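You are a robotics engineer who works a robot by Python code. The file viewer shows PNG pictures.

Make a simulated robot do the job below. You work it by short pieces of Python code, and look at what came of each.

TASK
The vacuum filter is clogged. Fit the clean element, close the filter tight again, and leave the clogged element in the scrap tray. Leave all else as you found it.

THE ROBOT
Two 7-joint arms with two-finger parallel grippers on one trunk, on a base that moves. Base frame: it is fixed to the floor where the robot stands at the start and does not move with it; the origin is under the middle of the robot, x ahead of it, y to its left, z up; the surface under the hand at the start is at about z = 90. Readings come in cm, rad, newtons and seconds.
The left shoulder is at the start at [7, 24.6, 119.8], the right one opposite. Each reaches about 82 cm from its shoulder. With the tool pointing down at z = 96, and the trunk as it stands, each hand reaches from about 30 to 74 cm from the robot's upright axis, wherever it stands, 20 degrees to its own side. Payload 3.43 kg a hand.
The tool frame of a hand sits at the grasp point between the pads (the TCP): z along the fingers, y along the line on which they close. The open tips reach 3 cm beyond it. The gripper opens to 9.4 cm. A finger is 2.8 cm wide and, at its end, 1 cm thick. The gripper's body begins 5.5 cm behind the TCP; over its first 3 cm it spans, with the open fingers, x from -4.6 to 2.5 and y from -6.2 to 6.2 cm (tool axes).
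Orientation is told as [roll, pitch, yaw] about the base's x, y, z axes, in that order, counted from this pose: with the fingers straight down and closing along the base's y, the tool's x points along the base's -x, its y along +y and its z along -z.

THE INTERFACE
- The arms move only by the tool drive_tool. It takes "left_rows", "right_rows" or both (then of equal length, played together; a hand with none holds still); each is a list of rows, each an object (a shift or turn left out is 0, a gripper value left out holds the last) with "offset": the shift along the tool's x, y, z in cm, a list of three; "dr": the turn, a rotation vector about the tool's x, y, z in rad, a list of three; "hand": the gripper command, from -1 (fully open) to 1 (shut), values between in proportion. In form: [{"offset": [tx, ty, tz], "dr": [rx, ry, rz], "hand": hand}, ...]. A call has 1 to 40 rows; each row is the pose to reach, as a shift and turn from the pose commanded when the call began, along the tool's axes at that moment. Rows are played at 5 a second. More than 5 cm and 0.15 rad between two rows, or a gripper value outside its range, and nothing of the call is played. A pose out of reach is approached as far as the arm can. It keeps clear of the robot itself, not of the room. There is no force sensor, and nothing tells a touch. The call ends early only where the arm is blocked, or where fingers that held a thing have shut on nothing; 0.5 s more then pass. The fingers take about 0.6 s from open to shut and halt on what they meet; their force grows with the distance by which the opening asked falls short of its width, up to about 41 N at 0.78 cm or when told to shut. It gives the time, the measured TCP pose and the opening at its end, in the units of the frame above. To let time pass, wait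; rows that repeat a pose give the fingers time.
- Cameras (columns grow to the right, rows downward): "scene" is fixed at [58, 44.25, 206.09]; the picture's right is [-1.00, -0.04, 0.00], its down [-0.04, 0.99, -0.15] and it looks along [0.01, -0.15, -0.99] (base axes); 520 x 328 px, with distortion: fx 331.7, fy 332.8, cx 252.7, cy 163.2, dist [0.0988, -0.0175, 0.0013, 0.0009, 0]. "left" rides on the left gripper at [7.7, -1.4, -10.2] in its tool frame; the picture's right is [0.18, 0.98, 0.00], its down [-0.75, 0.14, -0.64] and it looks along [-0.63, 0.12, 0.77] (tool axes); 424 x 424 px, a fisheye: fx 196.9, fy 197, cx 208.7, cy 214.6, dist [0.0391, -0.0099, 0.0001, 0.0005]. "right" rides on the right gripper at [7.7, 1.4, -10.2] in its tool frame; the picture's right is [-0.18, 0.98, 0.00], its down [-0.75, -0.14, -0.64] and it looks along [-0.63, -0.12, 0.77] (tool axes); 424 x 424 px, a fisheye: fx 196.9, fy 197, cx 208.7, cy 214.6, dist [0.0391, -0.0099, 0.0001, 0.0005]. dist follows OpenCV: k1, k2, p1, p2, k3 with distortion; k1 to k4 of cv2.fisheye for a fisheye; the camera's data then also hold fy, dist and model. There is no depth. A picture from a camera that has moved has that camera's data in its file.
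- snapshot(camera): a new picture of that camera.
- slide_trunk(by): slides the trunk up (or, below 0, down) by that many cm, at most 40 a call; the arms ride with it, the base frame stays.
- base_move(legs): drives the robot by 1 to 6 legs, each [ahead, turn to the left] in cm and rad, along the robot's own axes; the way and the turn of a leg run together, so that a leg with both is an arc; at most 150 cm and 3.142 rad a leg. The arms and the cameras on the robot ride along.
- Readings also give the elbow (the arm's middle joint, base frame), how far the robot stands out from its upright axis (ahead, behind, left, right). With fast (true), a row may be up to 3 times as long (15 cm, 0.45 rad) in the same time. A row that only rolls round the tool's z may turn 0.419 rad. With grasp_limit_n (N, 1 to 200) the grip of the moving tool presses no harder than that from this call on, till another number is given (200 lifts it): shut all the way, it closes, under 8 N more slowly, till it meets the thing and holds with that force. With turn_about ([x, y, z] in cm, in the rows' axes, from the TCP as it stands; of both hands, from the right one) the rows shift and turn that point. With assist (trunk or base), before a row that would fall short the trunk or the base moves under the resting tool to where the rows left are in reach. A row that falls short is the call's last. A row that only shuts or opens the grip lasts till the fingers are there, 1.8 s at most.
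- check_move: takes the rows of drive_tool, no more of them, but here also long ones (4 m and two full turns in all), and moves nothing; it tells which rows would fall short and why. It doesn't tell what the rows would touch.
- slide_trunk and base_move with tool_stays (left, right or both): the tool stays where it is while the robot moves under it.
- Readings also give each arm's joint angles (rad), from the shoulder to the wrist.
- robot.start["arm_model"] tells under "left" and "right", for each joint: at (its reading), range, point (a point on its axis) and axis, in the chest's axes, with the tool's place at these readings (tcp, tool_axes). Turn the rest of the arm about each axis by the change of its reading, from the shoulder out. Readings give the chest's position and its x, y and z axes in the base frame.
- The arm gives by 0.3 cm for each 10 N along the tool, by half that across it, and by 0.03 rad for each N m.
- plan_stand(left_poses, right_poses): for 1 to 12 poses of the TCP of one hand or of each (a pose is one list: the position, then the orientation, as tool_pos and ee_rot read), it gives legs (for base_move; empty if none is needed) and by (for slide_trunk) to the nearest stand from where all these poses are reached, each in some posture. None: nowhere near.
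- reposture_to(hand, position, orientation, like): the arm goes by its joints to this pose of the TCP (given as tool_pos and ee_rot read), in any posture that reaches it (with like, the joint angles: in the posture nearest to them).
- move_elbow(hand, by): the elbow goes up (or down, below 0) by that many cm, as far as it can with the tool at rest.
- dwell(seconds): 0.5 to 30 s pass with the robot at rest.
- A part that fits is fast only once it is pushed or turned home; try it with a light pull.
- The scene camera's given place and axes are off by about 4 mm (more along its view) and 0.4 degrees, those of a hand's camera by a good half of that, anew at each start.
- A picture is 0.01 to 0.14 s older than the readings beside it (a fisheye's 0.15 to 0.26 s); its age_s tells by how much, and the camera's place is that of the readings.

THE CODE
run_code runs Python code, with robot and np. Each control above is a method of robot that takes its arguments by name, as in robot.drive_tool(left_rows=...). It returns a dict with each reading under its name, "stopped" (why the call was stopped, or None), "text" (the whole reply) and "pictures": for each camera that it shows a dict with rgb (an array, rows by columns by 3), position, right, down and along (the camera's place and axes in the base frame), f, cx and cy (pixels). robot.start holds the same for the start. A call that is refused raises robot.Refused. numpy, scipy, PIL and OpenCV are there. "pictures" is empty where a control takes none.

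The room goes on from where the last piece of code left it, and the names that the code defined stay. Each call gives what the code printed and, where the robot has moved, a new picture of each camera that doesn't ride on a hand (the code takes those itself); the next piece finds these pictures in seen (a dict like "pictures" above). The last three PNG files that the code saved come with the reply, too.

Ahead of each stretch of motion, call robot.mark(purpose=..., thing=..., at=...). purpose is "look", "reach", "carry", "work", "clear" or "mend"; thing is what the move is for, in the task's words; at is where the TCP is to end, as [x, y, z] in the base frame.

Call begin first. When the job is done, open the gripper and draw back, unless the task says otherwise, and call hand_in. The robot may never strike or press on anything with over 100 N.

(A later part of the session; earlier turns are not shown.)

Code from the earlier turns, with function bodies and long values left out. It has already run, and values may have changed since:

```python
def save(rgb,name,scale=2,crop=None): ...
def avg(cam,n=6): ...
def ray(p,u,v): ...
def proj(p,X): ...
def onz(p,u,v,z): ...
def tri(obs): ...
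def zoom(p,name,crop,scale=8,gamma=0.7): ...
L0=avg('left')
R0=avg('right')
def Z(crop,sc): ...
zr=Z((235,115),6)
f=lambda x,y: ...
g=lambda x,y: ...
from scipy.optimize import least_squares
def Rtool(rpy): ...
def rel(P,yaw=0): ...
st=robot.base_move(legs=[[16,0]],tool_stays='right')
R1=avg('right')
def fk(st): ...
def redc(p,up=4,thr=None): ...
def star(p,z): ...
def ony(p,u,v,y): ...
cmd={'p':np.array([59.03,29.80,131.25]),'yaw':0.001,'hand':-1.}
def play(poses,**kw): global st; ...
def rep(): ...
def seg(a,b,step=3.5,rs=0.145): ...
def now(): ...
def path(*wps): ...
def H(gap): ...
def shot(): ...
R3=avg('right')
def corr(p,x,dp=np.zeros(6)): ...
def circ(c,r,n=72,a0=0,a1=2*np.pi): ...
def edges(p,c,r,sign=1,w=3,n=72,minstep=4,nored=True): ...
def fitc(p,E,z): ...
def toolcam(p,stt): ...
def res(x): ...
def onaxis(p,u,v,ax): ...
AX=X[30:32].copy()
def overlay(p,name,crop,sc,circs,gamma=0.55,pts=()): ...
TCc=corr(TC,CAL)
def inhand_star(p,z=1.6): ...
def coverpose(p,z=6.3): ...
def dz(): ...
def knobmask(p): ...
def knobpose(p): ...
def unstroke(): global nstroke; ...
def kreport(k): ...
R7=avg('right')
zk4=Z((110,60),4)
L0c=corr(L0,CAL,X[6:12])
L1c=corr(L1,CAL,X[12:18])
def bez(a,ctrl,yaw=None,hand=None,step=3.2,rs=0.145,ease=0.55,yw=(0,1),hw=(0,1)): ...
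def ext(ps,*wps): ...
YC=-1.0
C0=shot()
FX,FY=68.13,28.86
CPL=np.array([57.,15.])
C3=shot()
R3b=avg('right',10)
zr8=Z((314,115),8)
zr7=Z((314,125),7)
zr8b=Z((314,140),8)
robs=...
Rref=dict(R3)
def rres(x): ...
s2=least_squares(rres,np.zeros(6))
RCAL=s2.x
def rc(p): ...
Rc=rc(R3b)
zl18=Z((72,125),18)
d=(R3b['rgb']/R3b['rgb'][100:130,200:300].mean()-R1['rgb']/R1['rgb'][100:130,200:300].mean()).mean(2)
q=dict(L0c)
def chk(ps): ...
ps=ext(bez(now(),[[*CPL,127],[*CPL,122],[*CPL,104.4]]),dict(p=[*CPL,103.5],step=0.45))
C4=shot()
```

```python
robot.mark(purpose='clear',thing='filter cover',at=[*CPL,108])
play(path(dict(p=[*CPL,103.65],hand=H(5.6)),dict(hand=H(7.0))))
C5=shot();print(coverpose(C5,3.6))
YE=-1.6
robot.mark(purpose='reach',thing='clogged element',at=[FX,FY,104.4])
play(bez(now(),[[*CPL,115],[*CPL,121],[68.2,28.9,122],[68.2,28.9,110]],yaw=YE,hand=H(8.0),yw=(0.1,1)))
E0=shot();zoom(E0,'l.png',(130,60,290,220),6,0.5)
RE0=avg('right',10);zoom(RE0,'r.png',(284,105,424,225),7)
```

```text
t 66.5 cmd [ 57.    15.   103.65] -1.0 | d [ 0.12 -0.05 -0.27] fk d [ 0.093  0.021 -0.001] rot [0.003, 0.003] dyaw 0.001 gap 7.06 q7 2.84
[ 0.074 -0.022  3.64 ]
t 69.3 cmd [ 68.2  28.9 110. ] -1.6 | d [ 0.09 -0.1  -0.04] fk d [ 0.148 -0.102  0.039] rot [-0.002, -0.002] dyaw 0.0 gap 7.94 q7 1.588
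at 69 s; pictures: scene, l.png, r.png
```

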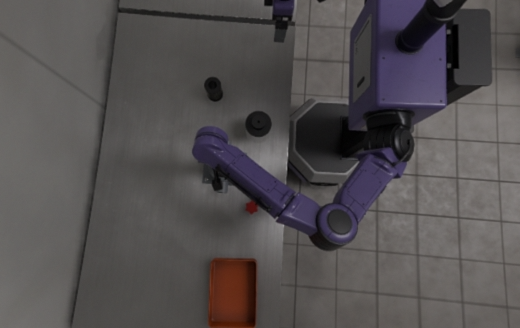

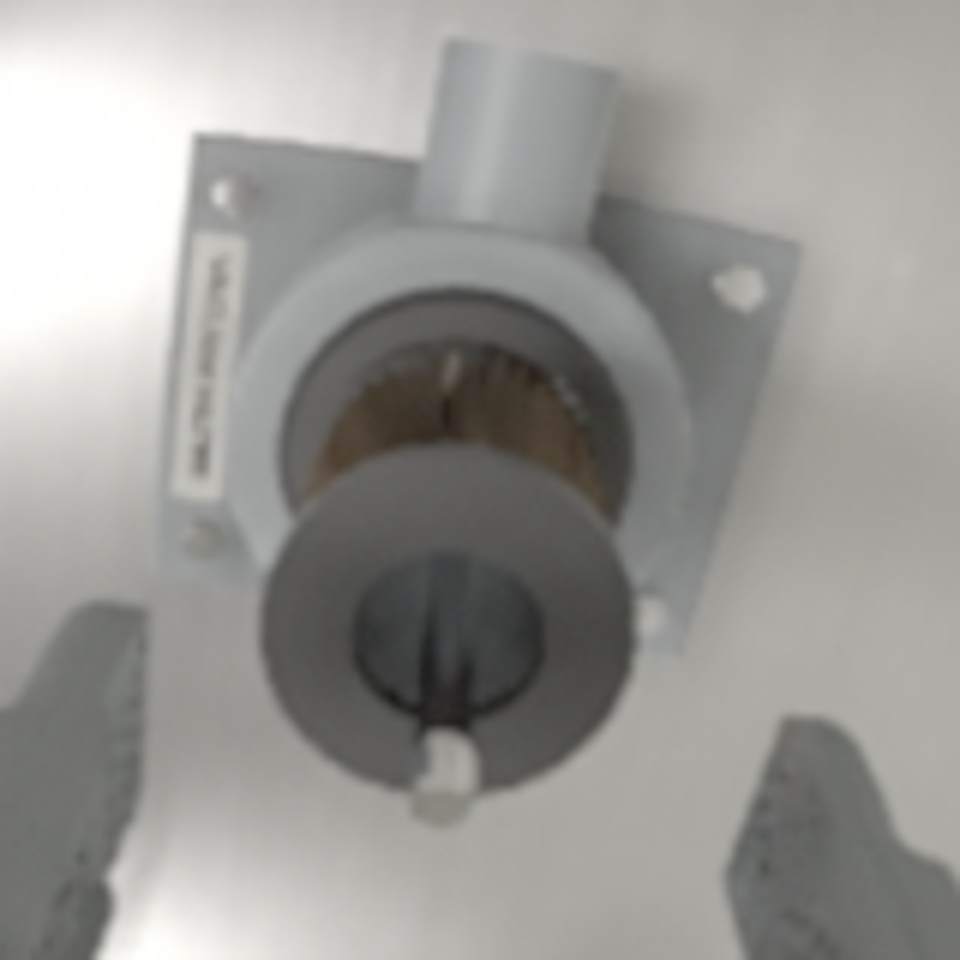

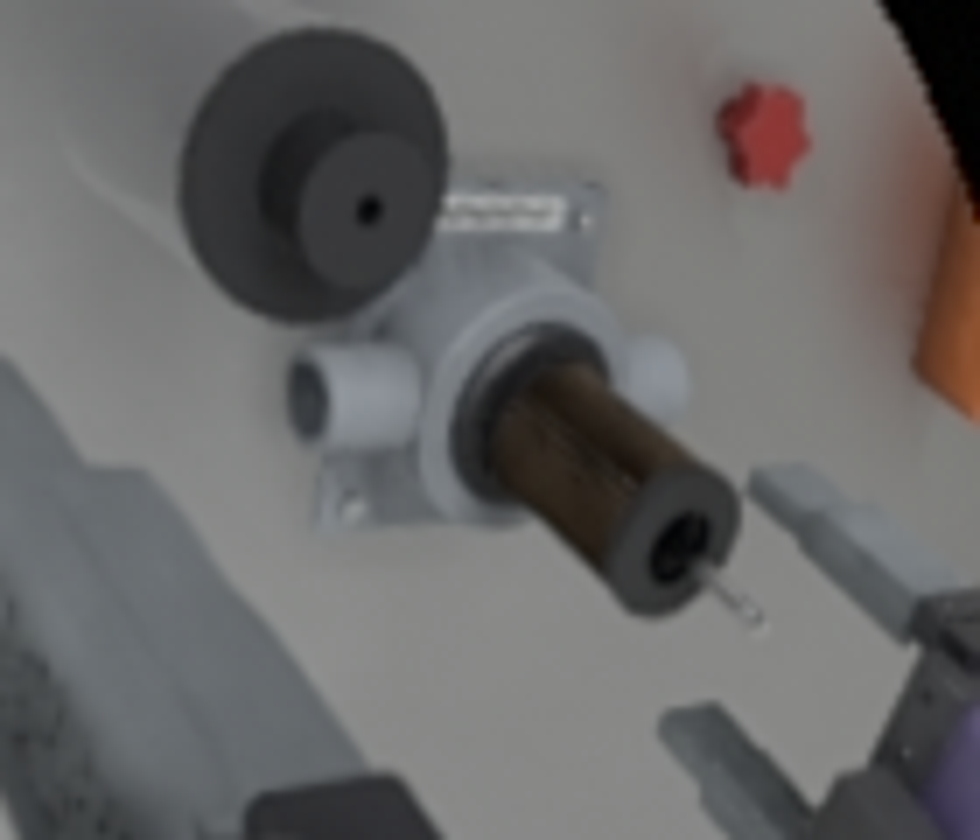

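```python
def tq(p): q=dict(TCc);q['rgb']=p['rgb'];return q
def elem(p,z,c=(0.1,0)):
    q=tq(p);k=[*c,2.65]
    for w in (4,2):
        E=edges(q,[k[0],k[1],z],k[2],w=w,n=120,nored=False,minstep=5);E=E[E[:,1]>proj(q,[k[0],k[1],z])[0,1]-8];k,e,n=fitc(q,E,z)
    h=[k[0],k[1],1.3]
    for w in (3,2):
        E=edges(q,[h[0],h[1],z],h[2],w=w,n=90,nored=False,minstep=1.5);h,e2,n2=fitc(q,E,z)
    return k,round(e,3),n,h,round(e2,3),n2
print(elem(E0,5.7));print(onz(TCc,*Z((130,60),6)(441,806),1.35))
```

```text
(array([ 0.174, -0.173,  2.79 ]), np.float64(0.01), 66, array([ 0.176, -0.156,  1.436]), np.float64(0.019), 90)
[ 0.151 -0.17   1.35 ]
at 69 s; pictures: none, as the robot has not moved
```

```python
EX,EY=68.08,28.92
robot.mark(purpose='reach',thing='clogged element',at=[EX,EY,104.2])
play(path(dict(p=[EX,EY,104.2],step=1.5,hand=H(7.4)),dict(hand=1)))
E1=shot();zoom(E1,'l0.png',(110,90,310,280),5,0.5)
robot.mark(purpose='work',thing='clogged element, pull it off its seat',at=[EX,EY,106])
play(path(dict(p=[EX,EY,105.8],step=0.4)))
E2=shot();zoom(E2,'l.png',(110,90,310,280),5,0.5)
RE2=avg('right',10);zoom(RE2,'r.png',(284,105,424,225),7)
```

```text
t 71.2 cmd [ 68.08  28.92 104.2 ] -1.6 | d [-0.01  0.01  0.  ] fk d [-0.006 -0.083  0.073] rot [-0.002, -0.002] dyaw 0.0 gap 5.72 q7 1.674
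t 72.6 cmd [ 68.08  28.92 105.8 ] -1.6 | d [0.14 0.   0.05] fk d [ 0.073 -0.023  0.054] rot [-0.002, -0.002] dyaw 0.0 gap 5.73 q7 1.653
at 73 s; pictures: scene, l0.png, l.png, r.png
```

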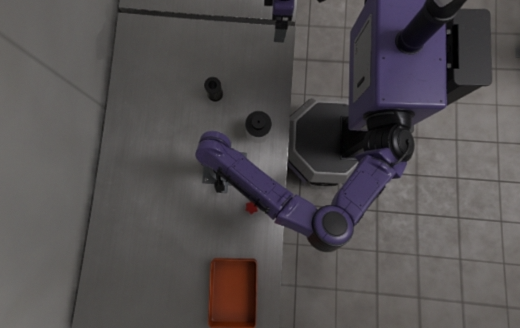

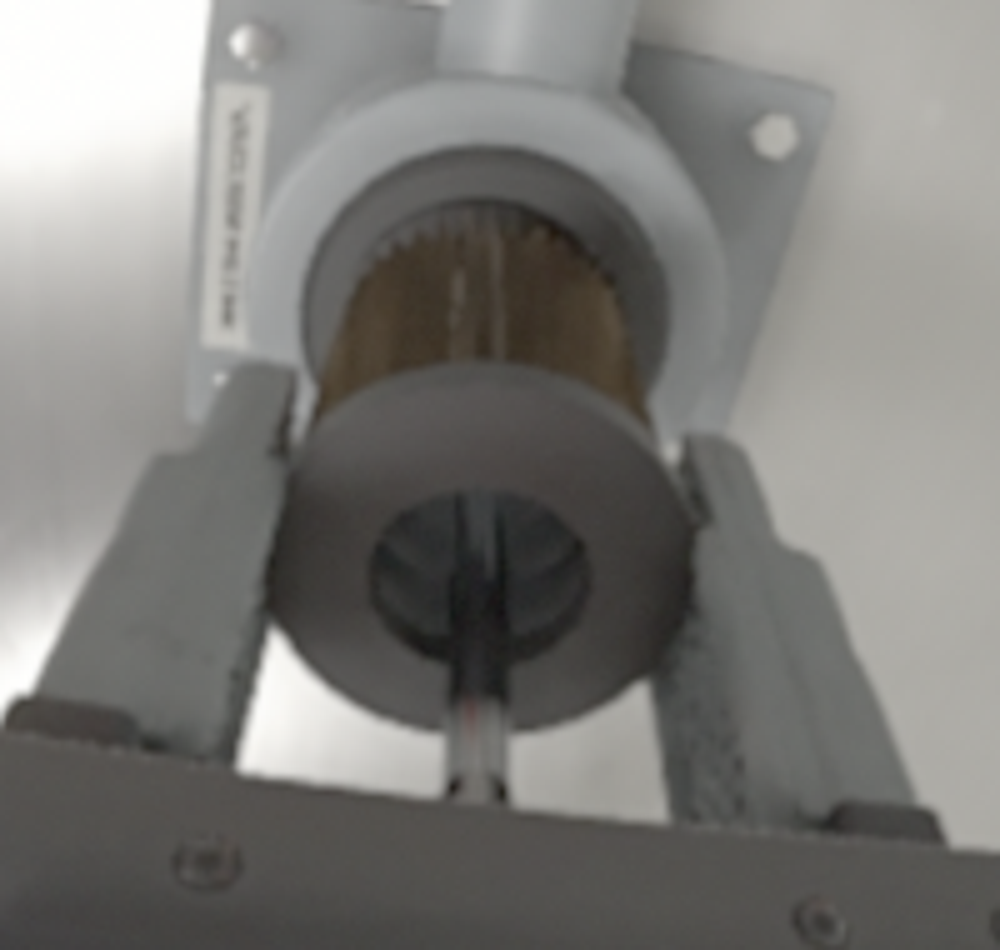

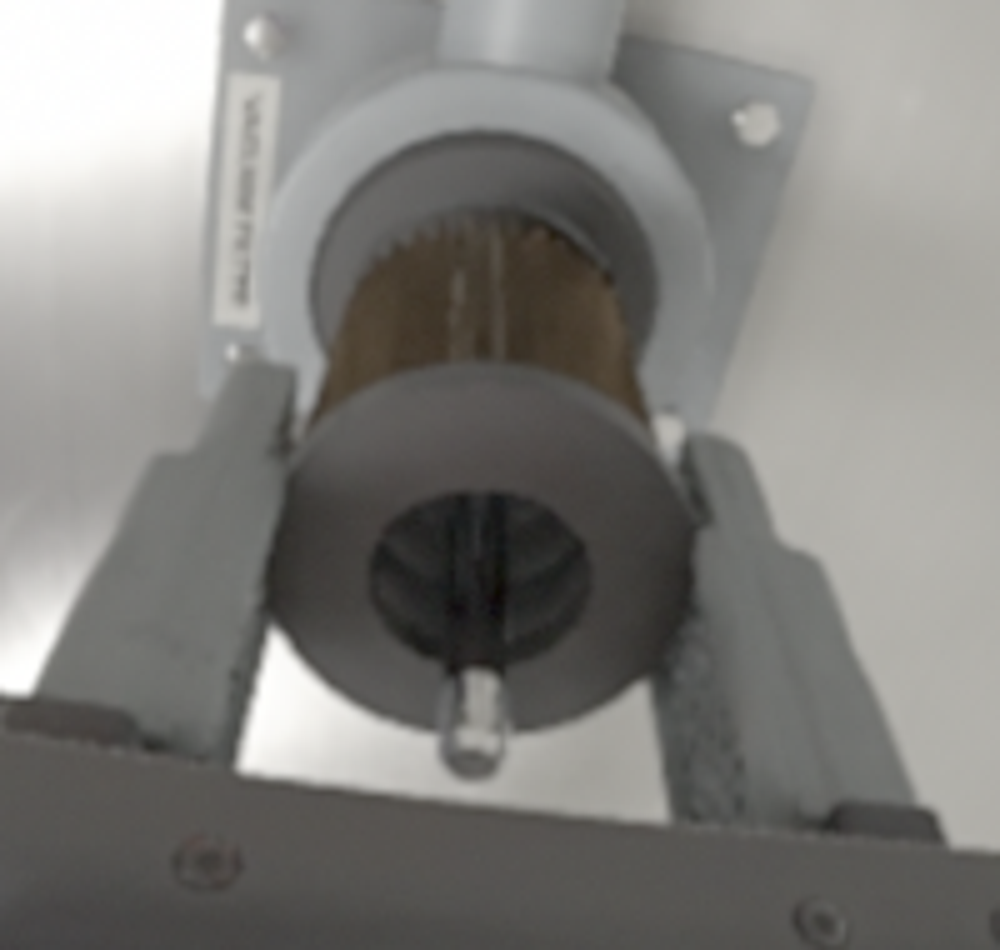

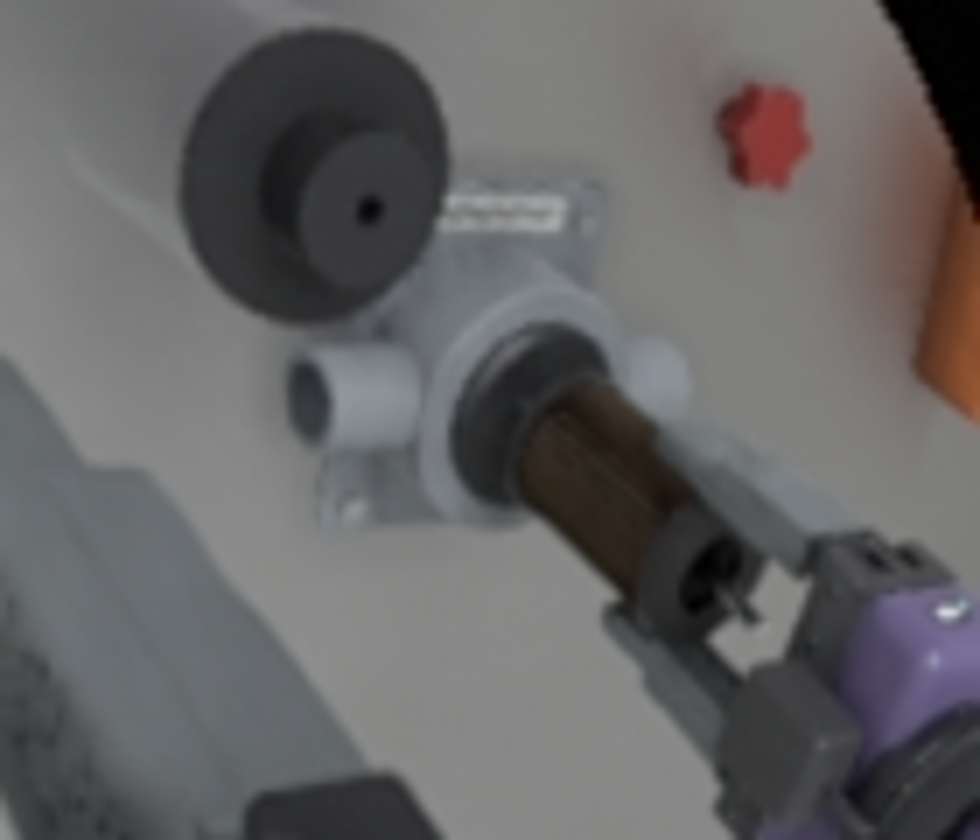

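```python
TP=np.array([63.2,67.5])
ps=path(dict(p=[EX,EY,109],step=1.7),dict(p=[EX,EY,118.3],step=3.2))
ps=ps+bez(ps[-1],[[EX,EY,124],[66,45,121],[*TP,118],[*TP,110],[*TP,99.5]],ease=0.4,step=3.4)
ps=ext(ps,dict(p=[*TP,98.6],step=0.45))
if chk(ps):
    robot.mark(purpose='carry',thing='clogged element, into the scrap tray',at=[*TP,98.6])
    play(ps)
E3=shot();zoom(E3,'l.png',(40,20,380,280),3,0.6)
RE3=avg('right',10);zoom(RE3,'r.png',(314,115,424,225),8,0.55)
```

```text
every row is in reach
t 77.7 cmd [63.2 67.5 98.6] -1.6 | d [0.01 0.09 0.35] fk d [ 0.127 -0.117  0.3  ] rot [0.002, 0.005] dyaw -0.001 gap 5.73 q7 0.618
at 78 s; pictures: scene, l.png, r.png
```

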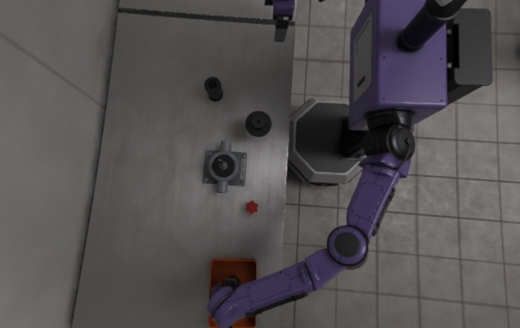

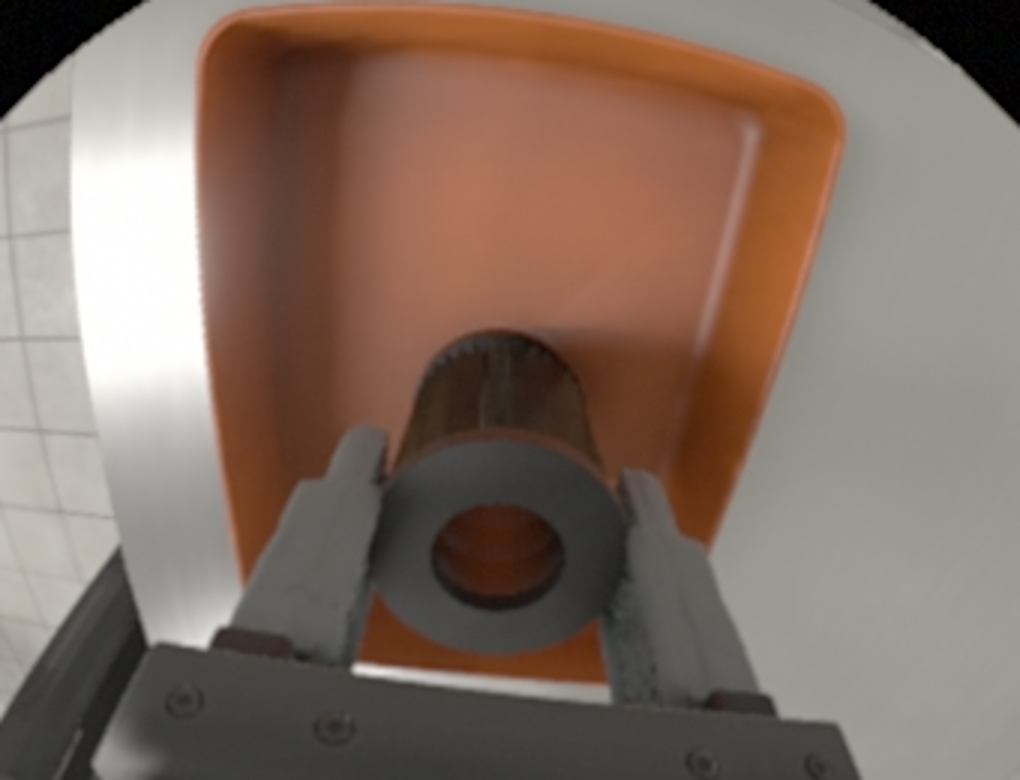

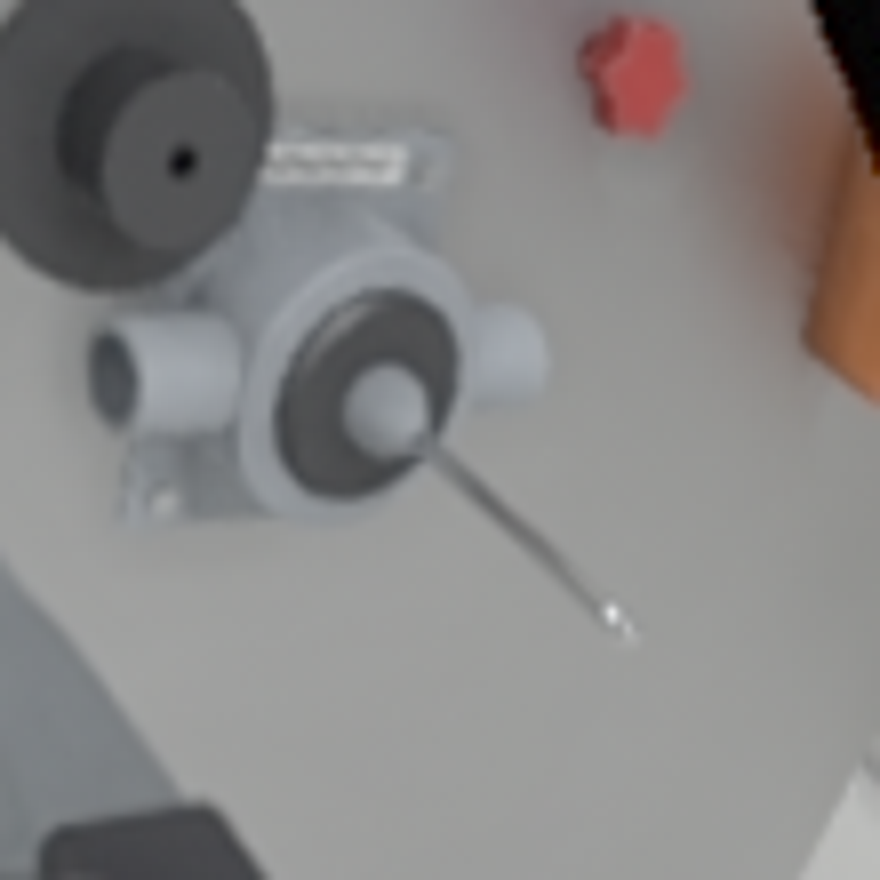

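```python
robot.mark(purpose='clear',thing='clogged element',at=[*TP,103])
play(path(dict(p=[*TP,98.9],hand=H(6.8)),dict(hand=H(8.2))))
NP=np.array([73.3,1.95])
ps=path(dict(p=[*TP,102.5],step=1.8))
ps=ps+bez(ps[-1],[[*TP,116],[65,50,119],[71,15,121],[*NP,117],[*NP,104.5]],ease=0.3,step=3.7)
print(np.array([p[0] for p in ps]))
if chk(ps):
    robot.mark(purpose='reach',thing='clean element',at=[*NP,98.4])
    play(ps)
N0=shot();zoom(N0,'l.png',(130,60,290,220),6,0.5);print(elem(N0,6.0))
```

```text
t 78.4 cmd [63.2 67.5 98.9] -1.6 | d [0.03 0.11 0.1 ] fk d [ 0.035 -0.069  0.049] rot [0.001, 0.001] dyaw -0.001 gap 8.2 q7 0.614
[[ 63.2    67.5   100.7  ]
 [ 63.2    67.5   102.5  ]
 [ 63.23   67.224 105.022]
 [ 63.338  66.283 107.466]
 [ 63.542  64.604 109.681]
 [ 63.841  62.265 111.571]
 [ 64.225  59.385 113.147]
 [ 64.685  56.051 114.452]
 [ 65.215  52.323 115.526]
 [ 65.808  48.262 116.392]
 [ 66.456  43.933 117.062]
 [ 67.145  39.417 117.54 ]
 [ 67.863  34.8   117.825]
 [ 68.594  30.178 117.914]
 [ 69.323  25.644 117.799]
 [ 70.033  21.286 117.469]
 [ 70.709  17.184 116.91 ]
 [ 71.34   13.406 116.098]
 [ 71.912  10.016 114.998]
 [ 72.411   7.086 113.556]
 [ 72.817   4.724 111.717]
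 [ 73.103   3.075 109.49 ]
 [ 73.257   2.196 107.026]
 [ 73.3     1.95  104.5  ]]
every row is in reach
t 83.9 cmd [ 73.3    1.95 104.5 ] -1.6 | d [-0.02 -0.07 -0.02] fk d [ 0.1   -0.083  0.038] rot [0.001, 0.0] dyaw -0.001 gap 8.2 q7 1.936
(array([-0.047, -0.091,  2.829]), np.float64(0.01), 72, array([-0.062, -0.086,  1.413]), np.float64(0.009), 90)
at 84 s; pictures: scene, l.png
```

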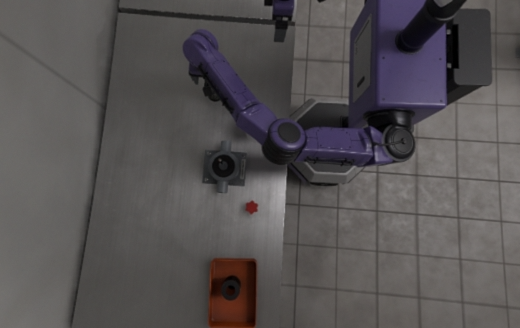

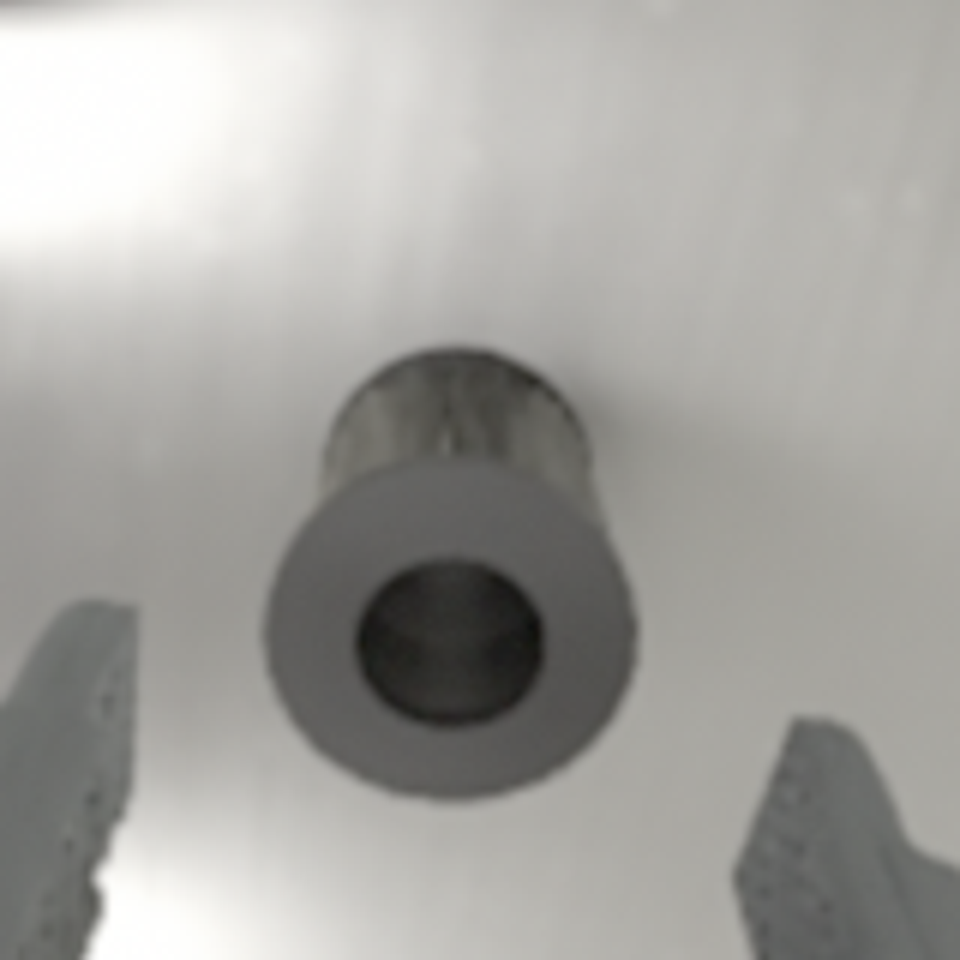

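```python
NG=[73.2,1.87]
robot.mark(purpose='reach',thing='clean element',at=[*NG,98.6])
play(path(dict(p=[*NG,98.6],step=1.5,hand=H(7.4)),dict(hand=1)),grasp_limit_n=30)
N1=shot();zoom(N1,'l0.png',(110,90,310,280),5,0.5)
def hole(p,z,r=1.42,c=(0.15,0)):
    q=tq(p);h=[*c,r]
    for w in (4,2):
        E=edges(q,[h[0],h[1],z],h[2],w=w,n=90,nored=False,minstep=1.5);h,e2,n2=fitc(q,E,z)
    return h,round(e2,3),n2
print(hole(E1,-0.1),hole(N1,-0.1))
ps=path(dict(p=[*NG,100.6],step=1.0))
ps=ps+bez(ps[-1],[[*NG,112],[72,8,122],[EX,EY,124],[EX,EY,119]],ease=0.45,step=3.2)
print(np.array([p[0] for p in ps]));chk(ps)
```

```text
t 85.7 cmd [73.2   1.87 98.6 ] -1.6 | d [ 0.13 -0.09 -0.06] fk d [ 0.207 -0.062 -0.   ] rot [-0.001, 0.003] dyaw 0.001 gap 5.73 q7 1.997
(array([0.17 , 0.016, 1.46 ]), np.float64(0.012), 89) (array([ 0.095, -0.005,  1.422]), np.float64(0.007), 90)
[[ 73.2     1.87   99.6  ]
 [ 73.2     1.87  100.6  ]
 [ 73.189   1.927 102.355]
 [ 73.145   2.155 104.404]
 [ 73.035   2.725 106.944]
 [ 72.805   3.917 109.966]
 [ 72.405   6.014 113.197]
 [ 71.824   9.064 116.184]
 [ 71.119  12.783 118.559]
 [ 70.377  16.711 120.177]
 [ 69.678  20.418 121.07 ]
 [ 69.078  23.608 121.351]
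 [ 68.599  26.157 121.135]
 [ 68.243  28.049 120.428]
 [ 68.08   28.92  119.   ]]
every row is in reach
at 86 s; pictures: scene, l0.png
```

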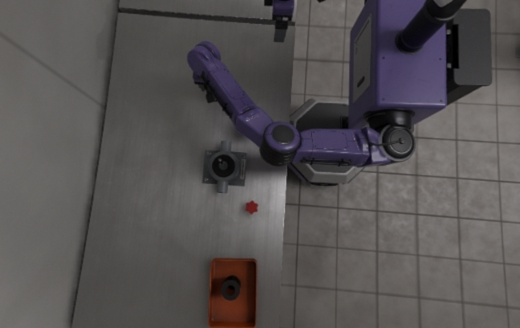

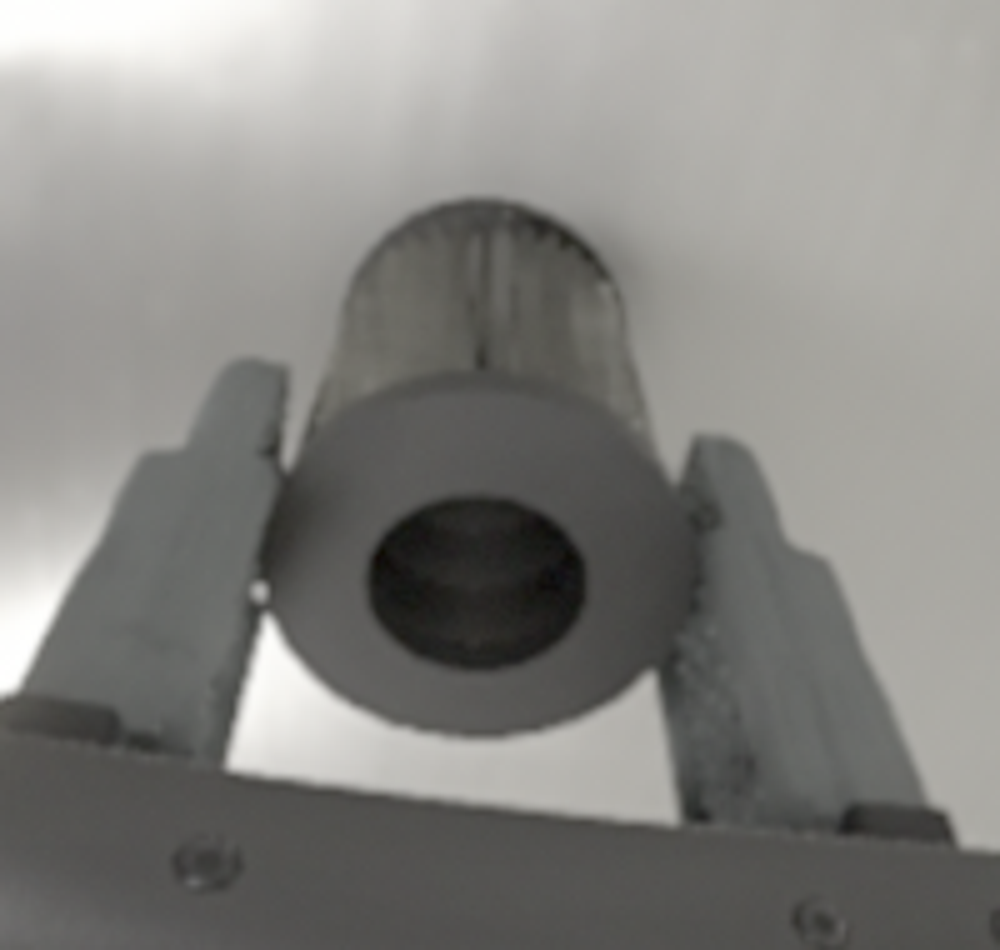

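```python
robot.mark(purpose='carry',thing='clean element, onto the rod of the filter',at=[EX,EY,104.0])
play(ps)
N2=shot();zoom(N2,'l.png',(110,70,310,270),5,0.5);print(hole(N2,-0.1))
RN2=avg('right',10);overlay(rc(RN2),'r.png',(324,135,424,245),9,[([*AX,110.4],2.85),([*AX,119.1],2.85)],0.6,pts=[[*AX,108.65]])
```

```text
t 89.4 cmd [ 68.08  28.92 119.  ] -1.6 | d [ 0.17  0.03 -0.07] fk d [ 0.183 -0.031 -0.015] rot [-0.001, 0.003] dyaw 0.001 gap 5.73 q7 1.426
(array([0.06 , 0.003, 1.435]), np.float64(0.01), 90)
at 89 s; pictures: scene, l.png, r.png
```

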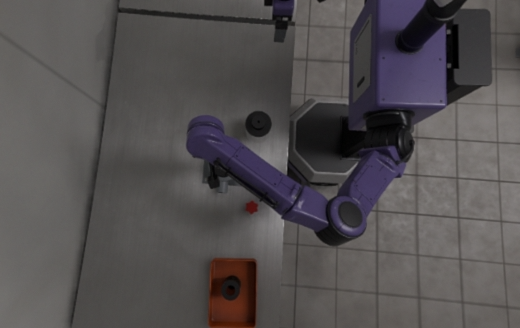

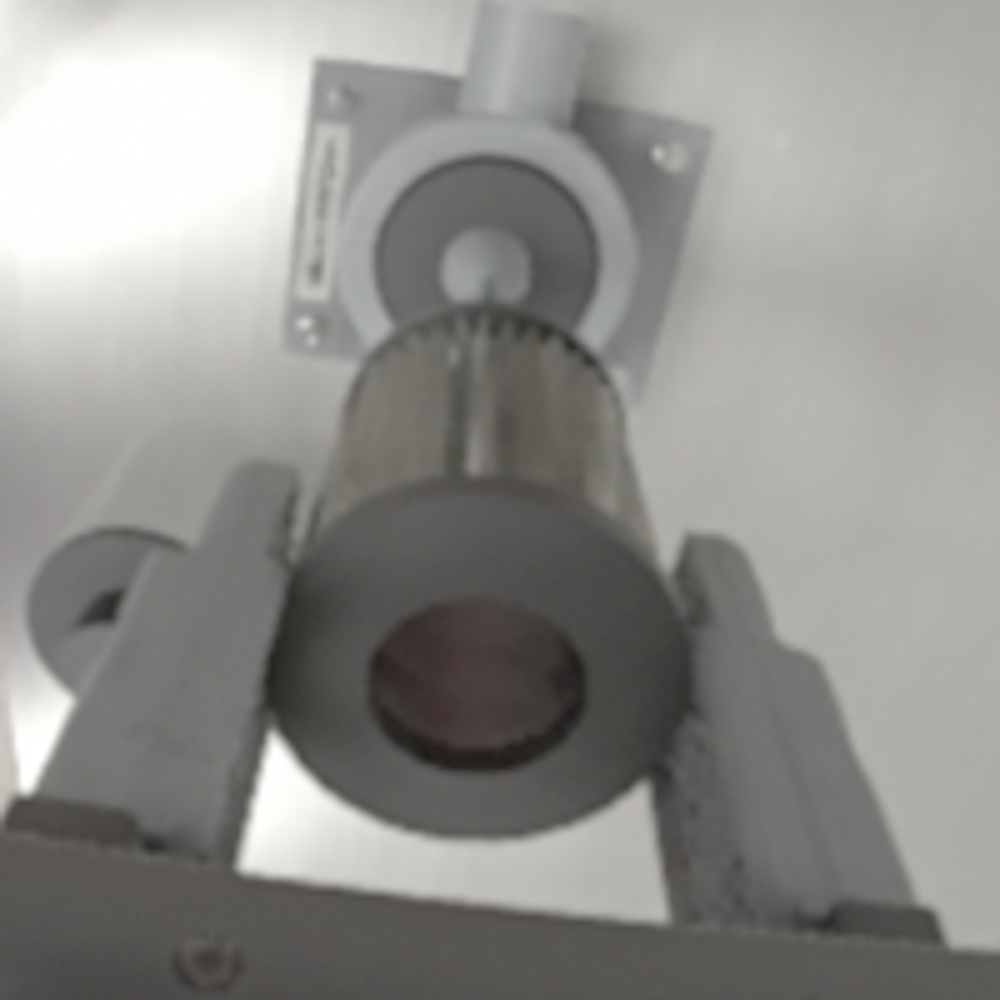

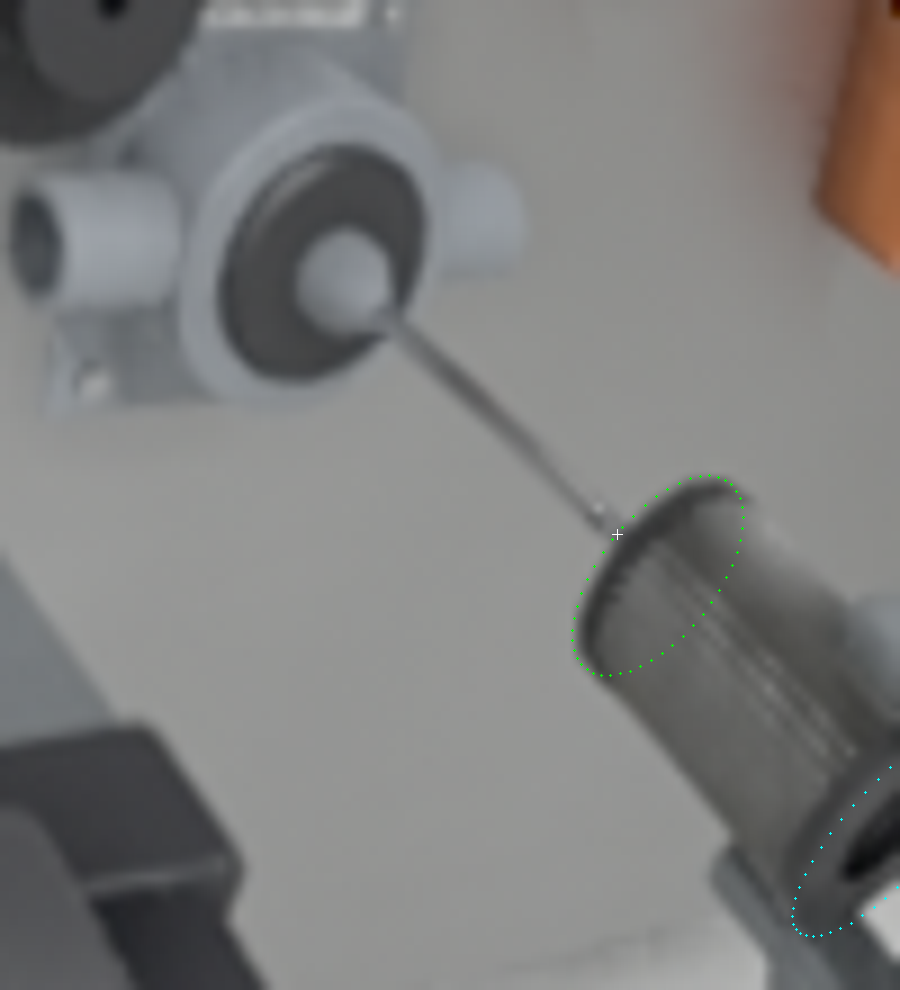

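```python
EX2,EY2=68.07,28.99
play(path(dict(p=[EX2,EY2,116],step=1.5),dict(p=[EX2,EY2,107.5],step=2.9),dict(p=[EX2,EY2,104.7],step=0.95),dict(p=[EX2,EY2,103.7],step=0.5)))
N3=shot();zoom(N3,'l.png',(110,90,310,280),5,0.5);print(hole(N3,-0.1))
RN3=avg('right',10);zoom(RN3,'r.png',(284,105,424,225),7)
overlay(rc(RN3),'r2.png',(324,135,424,225),10,[([*AX,104.3],2.85),([*AX,104.3],1.42)],0.6,pts=[[*AX,108.65]])
```

```text
t 91.9 cmd [ 68.07  28.99 103.7 ] -1.6 | d [0.19 0.06 0.5 ] fk d [0.006 0.081 0.569] rot [0.0, 0.003] dyaw 0.003 gap 5.73 q7 1.676
(array([0.053, 0.   , 1.44 ]), np.float64(0.016), 87)
at 92 s; pictures: scene, l.png, r.png, r2.png
```

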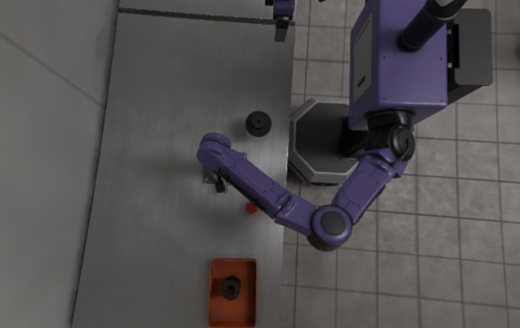

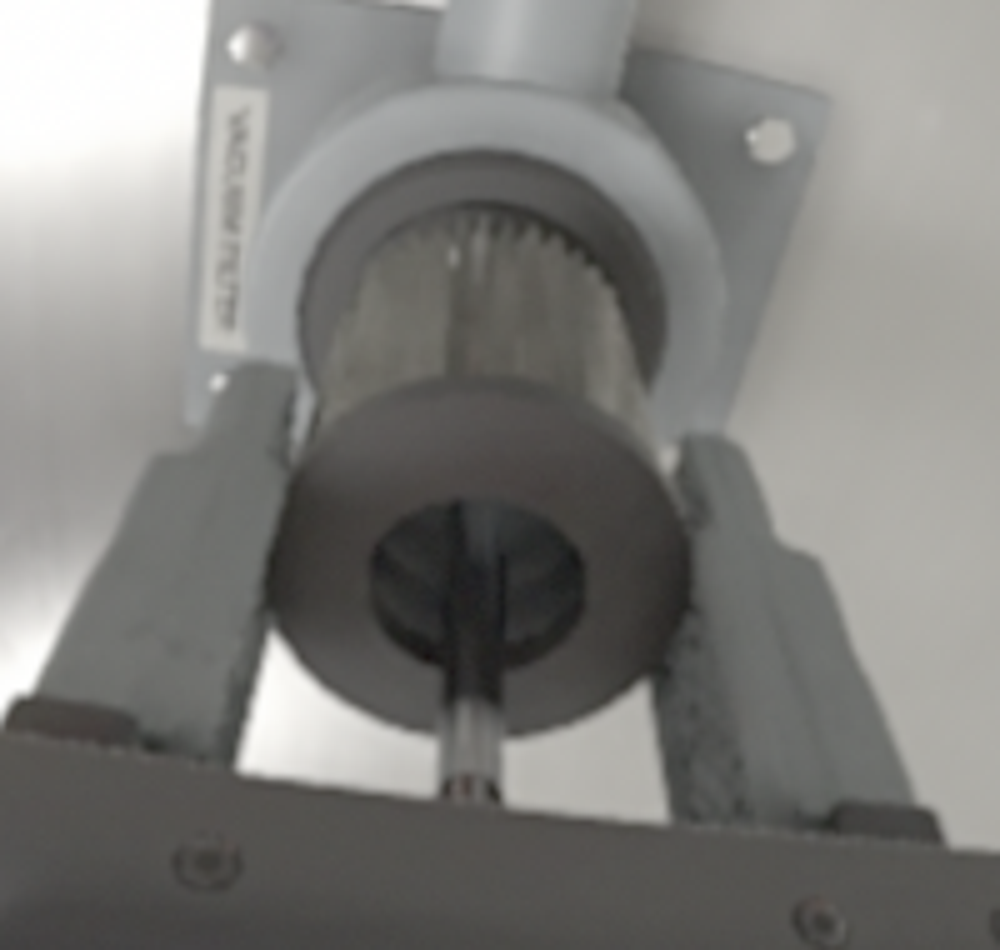

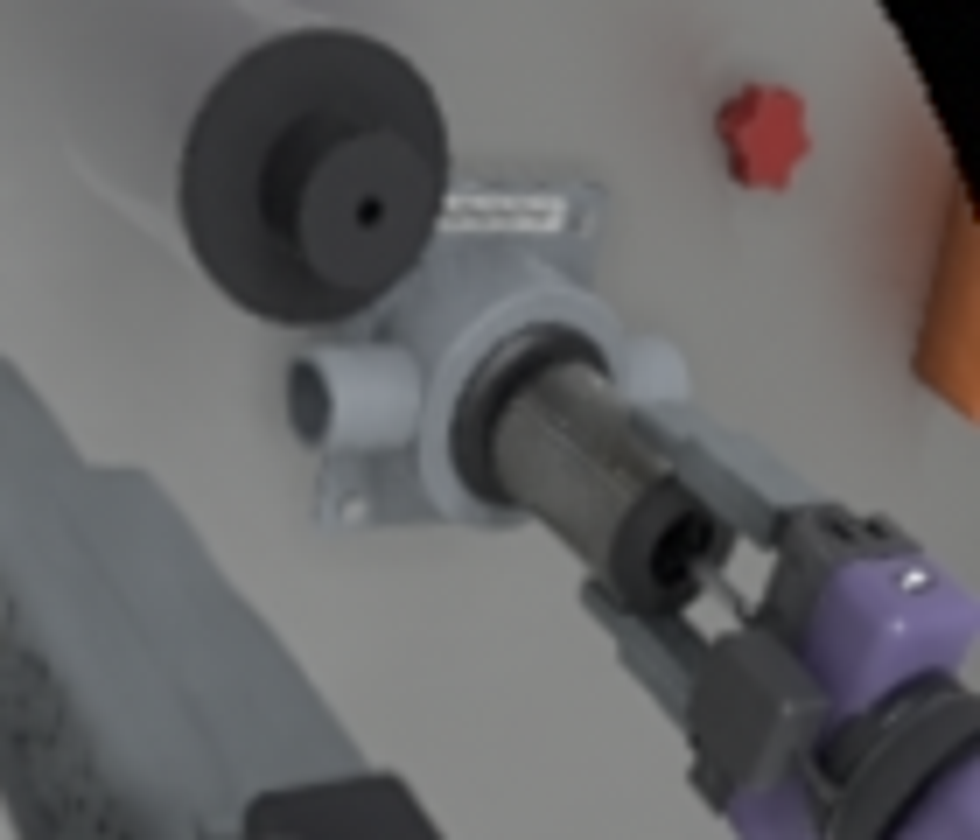

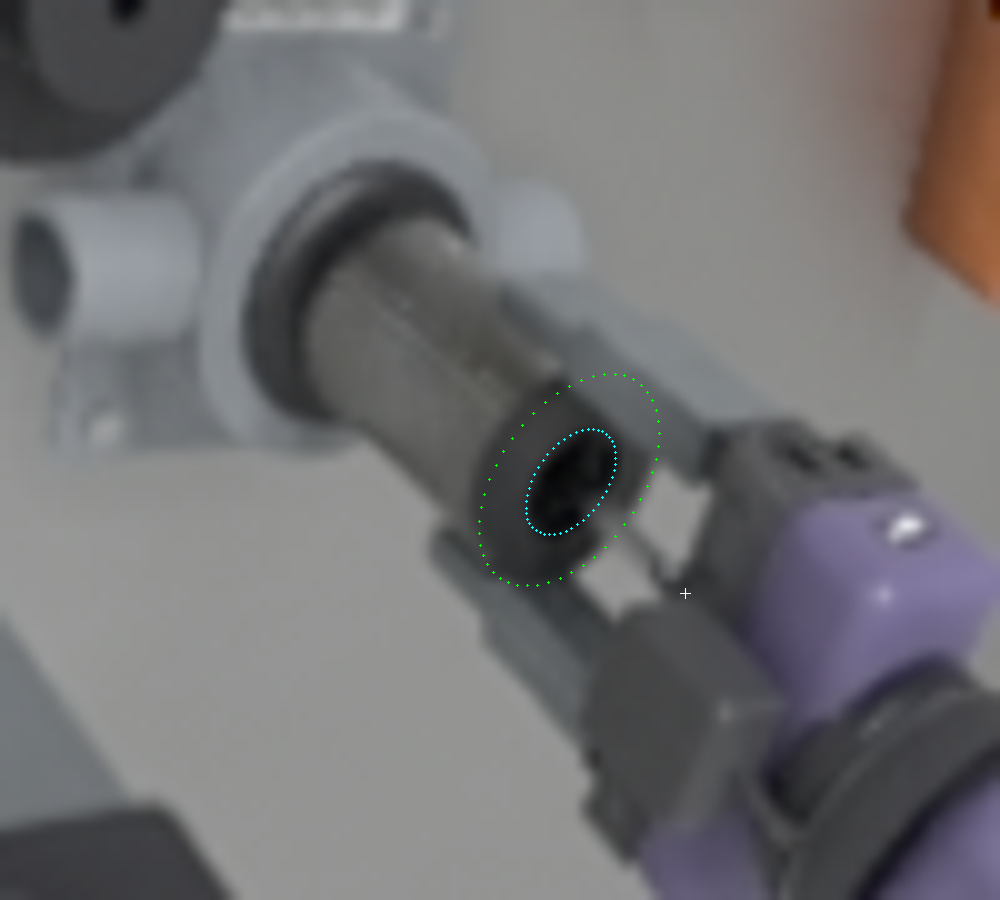

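```python
robot.mark(purpose='clear',thing='clean element',at=[EX2,EY2,110])
play(path(dict(p=[EX2,EY2,104.1],hand=H(6.8)),dict(hand=H(8.0)),dict(p=[EX2,EY2,110],step=2.0)),grasp_limit_n=200)
N4=shot();print(elem(N4,5.7));print(elem(E0,5.7));zoom(N4,'l0.png',(130,60,290,220),6,0.5)
RN4=avg('right',10);zoom(RN4,'r.png',(284,105,424,225),7)
```

```text
t 93.6 cmd [ 68.07  28.99 110.  ] -1.6 | d [-0.01  0.05 -0.05] fk d [ 0.063  0.021 -0.017] rot [-0.001, 0.001] dyaw -0.003 gap 7.98 q7 1.585
(array([-0.135,  0.135,  2.841]), np.float64(0.008), 66, array([-0.131,  0.141,  1.447]), np.float64(0.019), 85)
(array([ 0.174, -0.173,  2.79 ]), np.float64(0.01), 66, array([ 0.176, -0.156,  1.436]), np.float64(0.019), 90)
at 94 s; pictures: scene, l0.png, r.png
```

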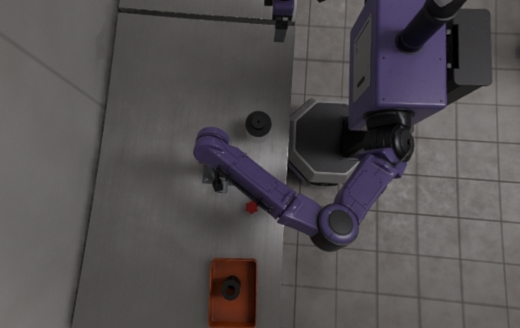

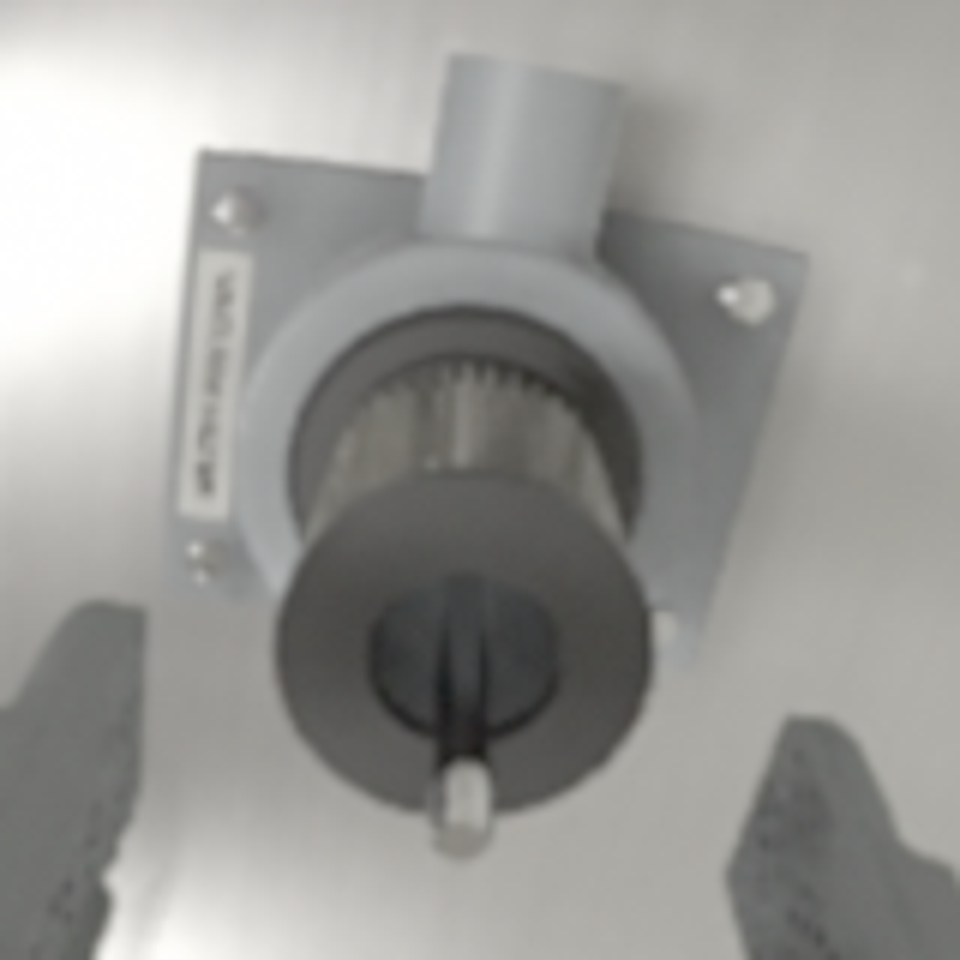

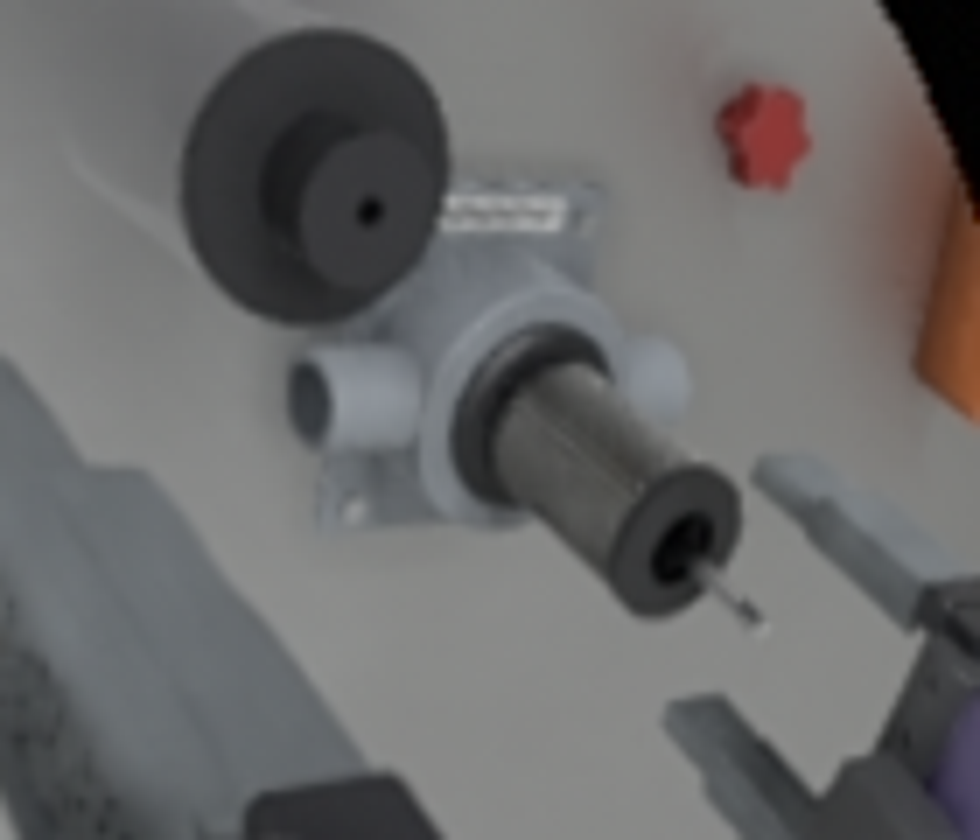

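```python
import time
def shot():
    for _ in range(3): robot.snapshot(camera='left')
    p=avg('left',4);p['cmd']=dict(cmd);p['st']=st;return p
N4=shot();print(elem(N4,5.7))
for p in (RE0,RN4):
    q=rc(p);E=edges(q,[*AX,104.3],1.42,w=2,nored=False,minstep=2);print(fitc(q,E,104.3))
    E=edges(q,[*AX,95.2],3.75,w=2,nored=False,minstep=6);print(fitc(q,E,95.2))
ps=bez(now(),[[EX2,EY2,118],[60,19,116],[*CPL,114],[*CPL,107.2]],yaw=YC,hand=H(7.0),yw=(0.15,1))
print(np.array([p[0] for p in ps]));chk(ps)
```

```text
(array([-0.137,  0.134,  2.84 ]), np.float64(0.007), 66, array([-0.128,  0.145,  1.453]), np.float64(0.02), 84)
(array([68.279, 28.901,  1.323]), np.float64(0.025872950417779372), 72)
(array([68.226, 28.87 ,  3.868]), np.float64(0.05506734250818779), 56)
(array([68.305, 29.078,  1.339]), np.float64(0.03091544954901637), 72)
(array([68.258, 28.909,  3.868]), np.float64(0.049510279782372546), 57)
[[ 67.934  28.822 111.574]
 [ 67.094  27.778 113.658]
 [ 64.943  25.094 115.18 ]
 [ 62.015  21.416 115.199]
 [ 59.254  17.913 113.723]
 [ 57.573  15.75  111.144]
 [ 57.072  15.095 108.788]
 [ 57.     15.    107.2  ]]
every row is in reach
at 94 s; pictures: scene
```

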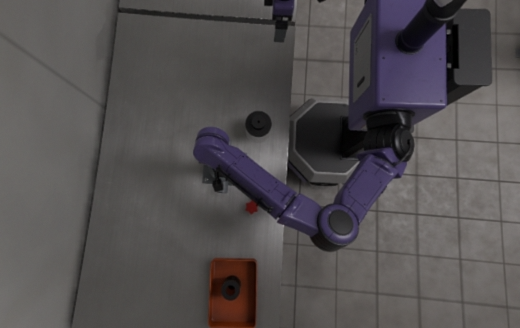

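```python
def circ3(p,c,r,sel=None,sign=1,minstep=3,w=3):
    q=tq(p);k=np.array(c,float)
    for ww in (w,1.5):
        E=edges(q,k,r,w=ww,n=180,nored=False,minstep=minstep,sign=sign)
        if sel: E=E[sel(E-proj(q,k)[0])]
        s=least_squares(lambda k:np.array([np.hypot(*(onz(q,u,v,k[2])[:2]-k[:2]))-r for u,v in E]),k,loss='soft_l1',f_scale=.02);k=s.x
    return k
for n,p,z in (('E0',E0,110),('N4',N4,110),('E1',E1,104.2),('N3',N3,104.2)):
    a=circ3(p,[0.1,0,z-95.3],3.85,lambda d:d[:,1]<3)
    b=circ3(p,[0.1,0,z-104.3],2.83,lambda d:(d[:,1]>(-6 if z>105 else 12))&(abs(d[:,0])>9),w=4)
    c=circ3(p,[b[0],b[1],z-104.3],1.44,lambda d:abs(d[:,0])>7,minstep=1.5)
    print(n,'seat',a,'top',b,'hole',c,'top-seat',b-a,c-a)
z6=Z((130,60),6)
print('rod',onz(TCc,*z6(441,806),1.35),onz(TCc,*z6(461,838),1.35))
a=np.clip(np.hstack([E0['rgb'][100:215,160:250],N4['rgb'][100:215,160:250]])/255,0,1)**.5*255;save(a,'l.png',7)
a=np.clip(np.hstack([RE0['rgb'][140:205,340:405],RN4['rgb'][140:205,340:405]])/255,0,1)**.5*255;save(a,'r.png',10)
```

```text
E0 seat [ 0.017 -0.118 14.94 ] top [ 0.059 -0.158  5.935] hole [ 0.169 -0.155  5.747] top-seat [ 0.042 -0.041 -9.006] [ 0.152 -0.037 -9.193]
N4 seat [-0.265  0.135 14.706] top [-0.109  0.13   5.644] hole [0.008 0.122 5.469] top-seat [ 0.155 -0.006 -9.062] [ 0.273 -0.014 -9.237]
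E1 seat [-0.063  0.07   8.954] top [ 0.082  0.031 -0.027] hole [ 0.265 -0.001 -0.222] top-seat [ 0.145 -0.038 -8.981] [ 0.328 -0.07  -9.176]
N3 seat [-0.149  0.025  8.926] top [-0.084  0.03   0.053] hole [ 0.052  0.    -0.094] top-seat [ 0.065  0.005 -8.873] [ 0.201 -0.025 -9.02 ]
rod [ 0.151 -0.17   1.35 ] [-0.263  0.145  1.35 ]
at 94 s; pictures: l.png, r.png
```

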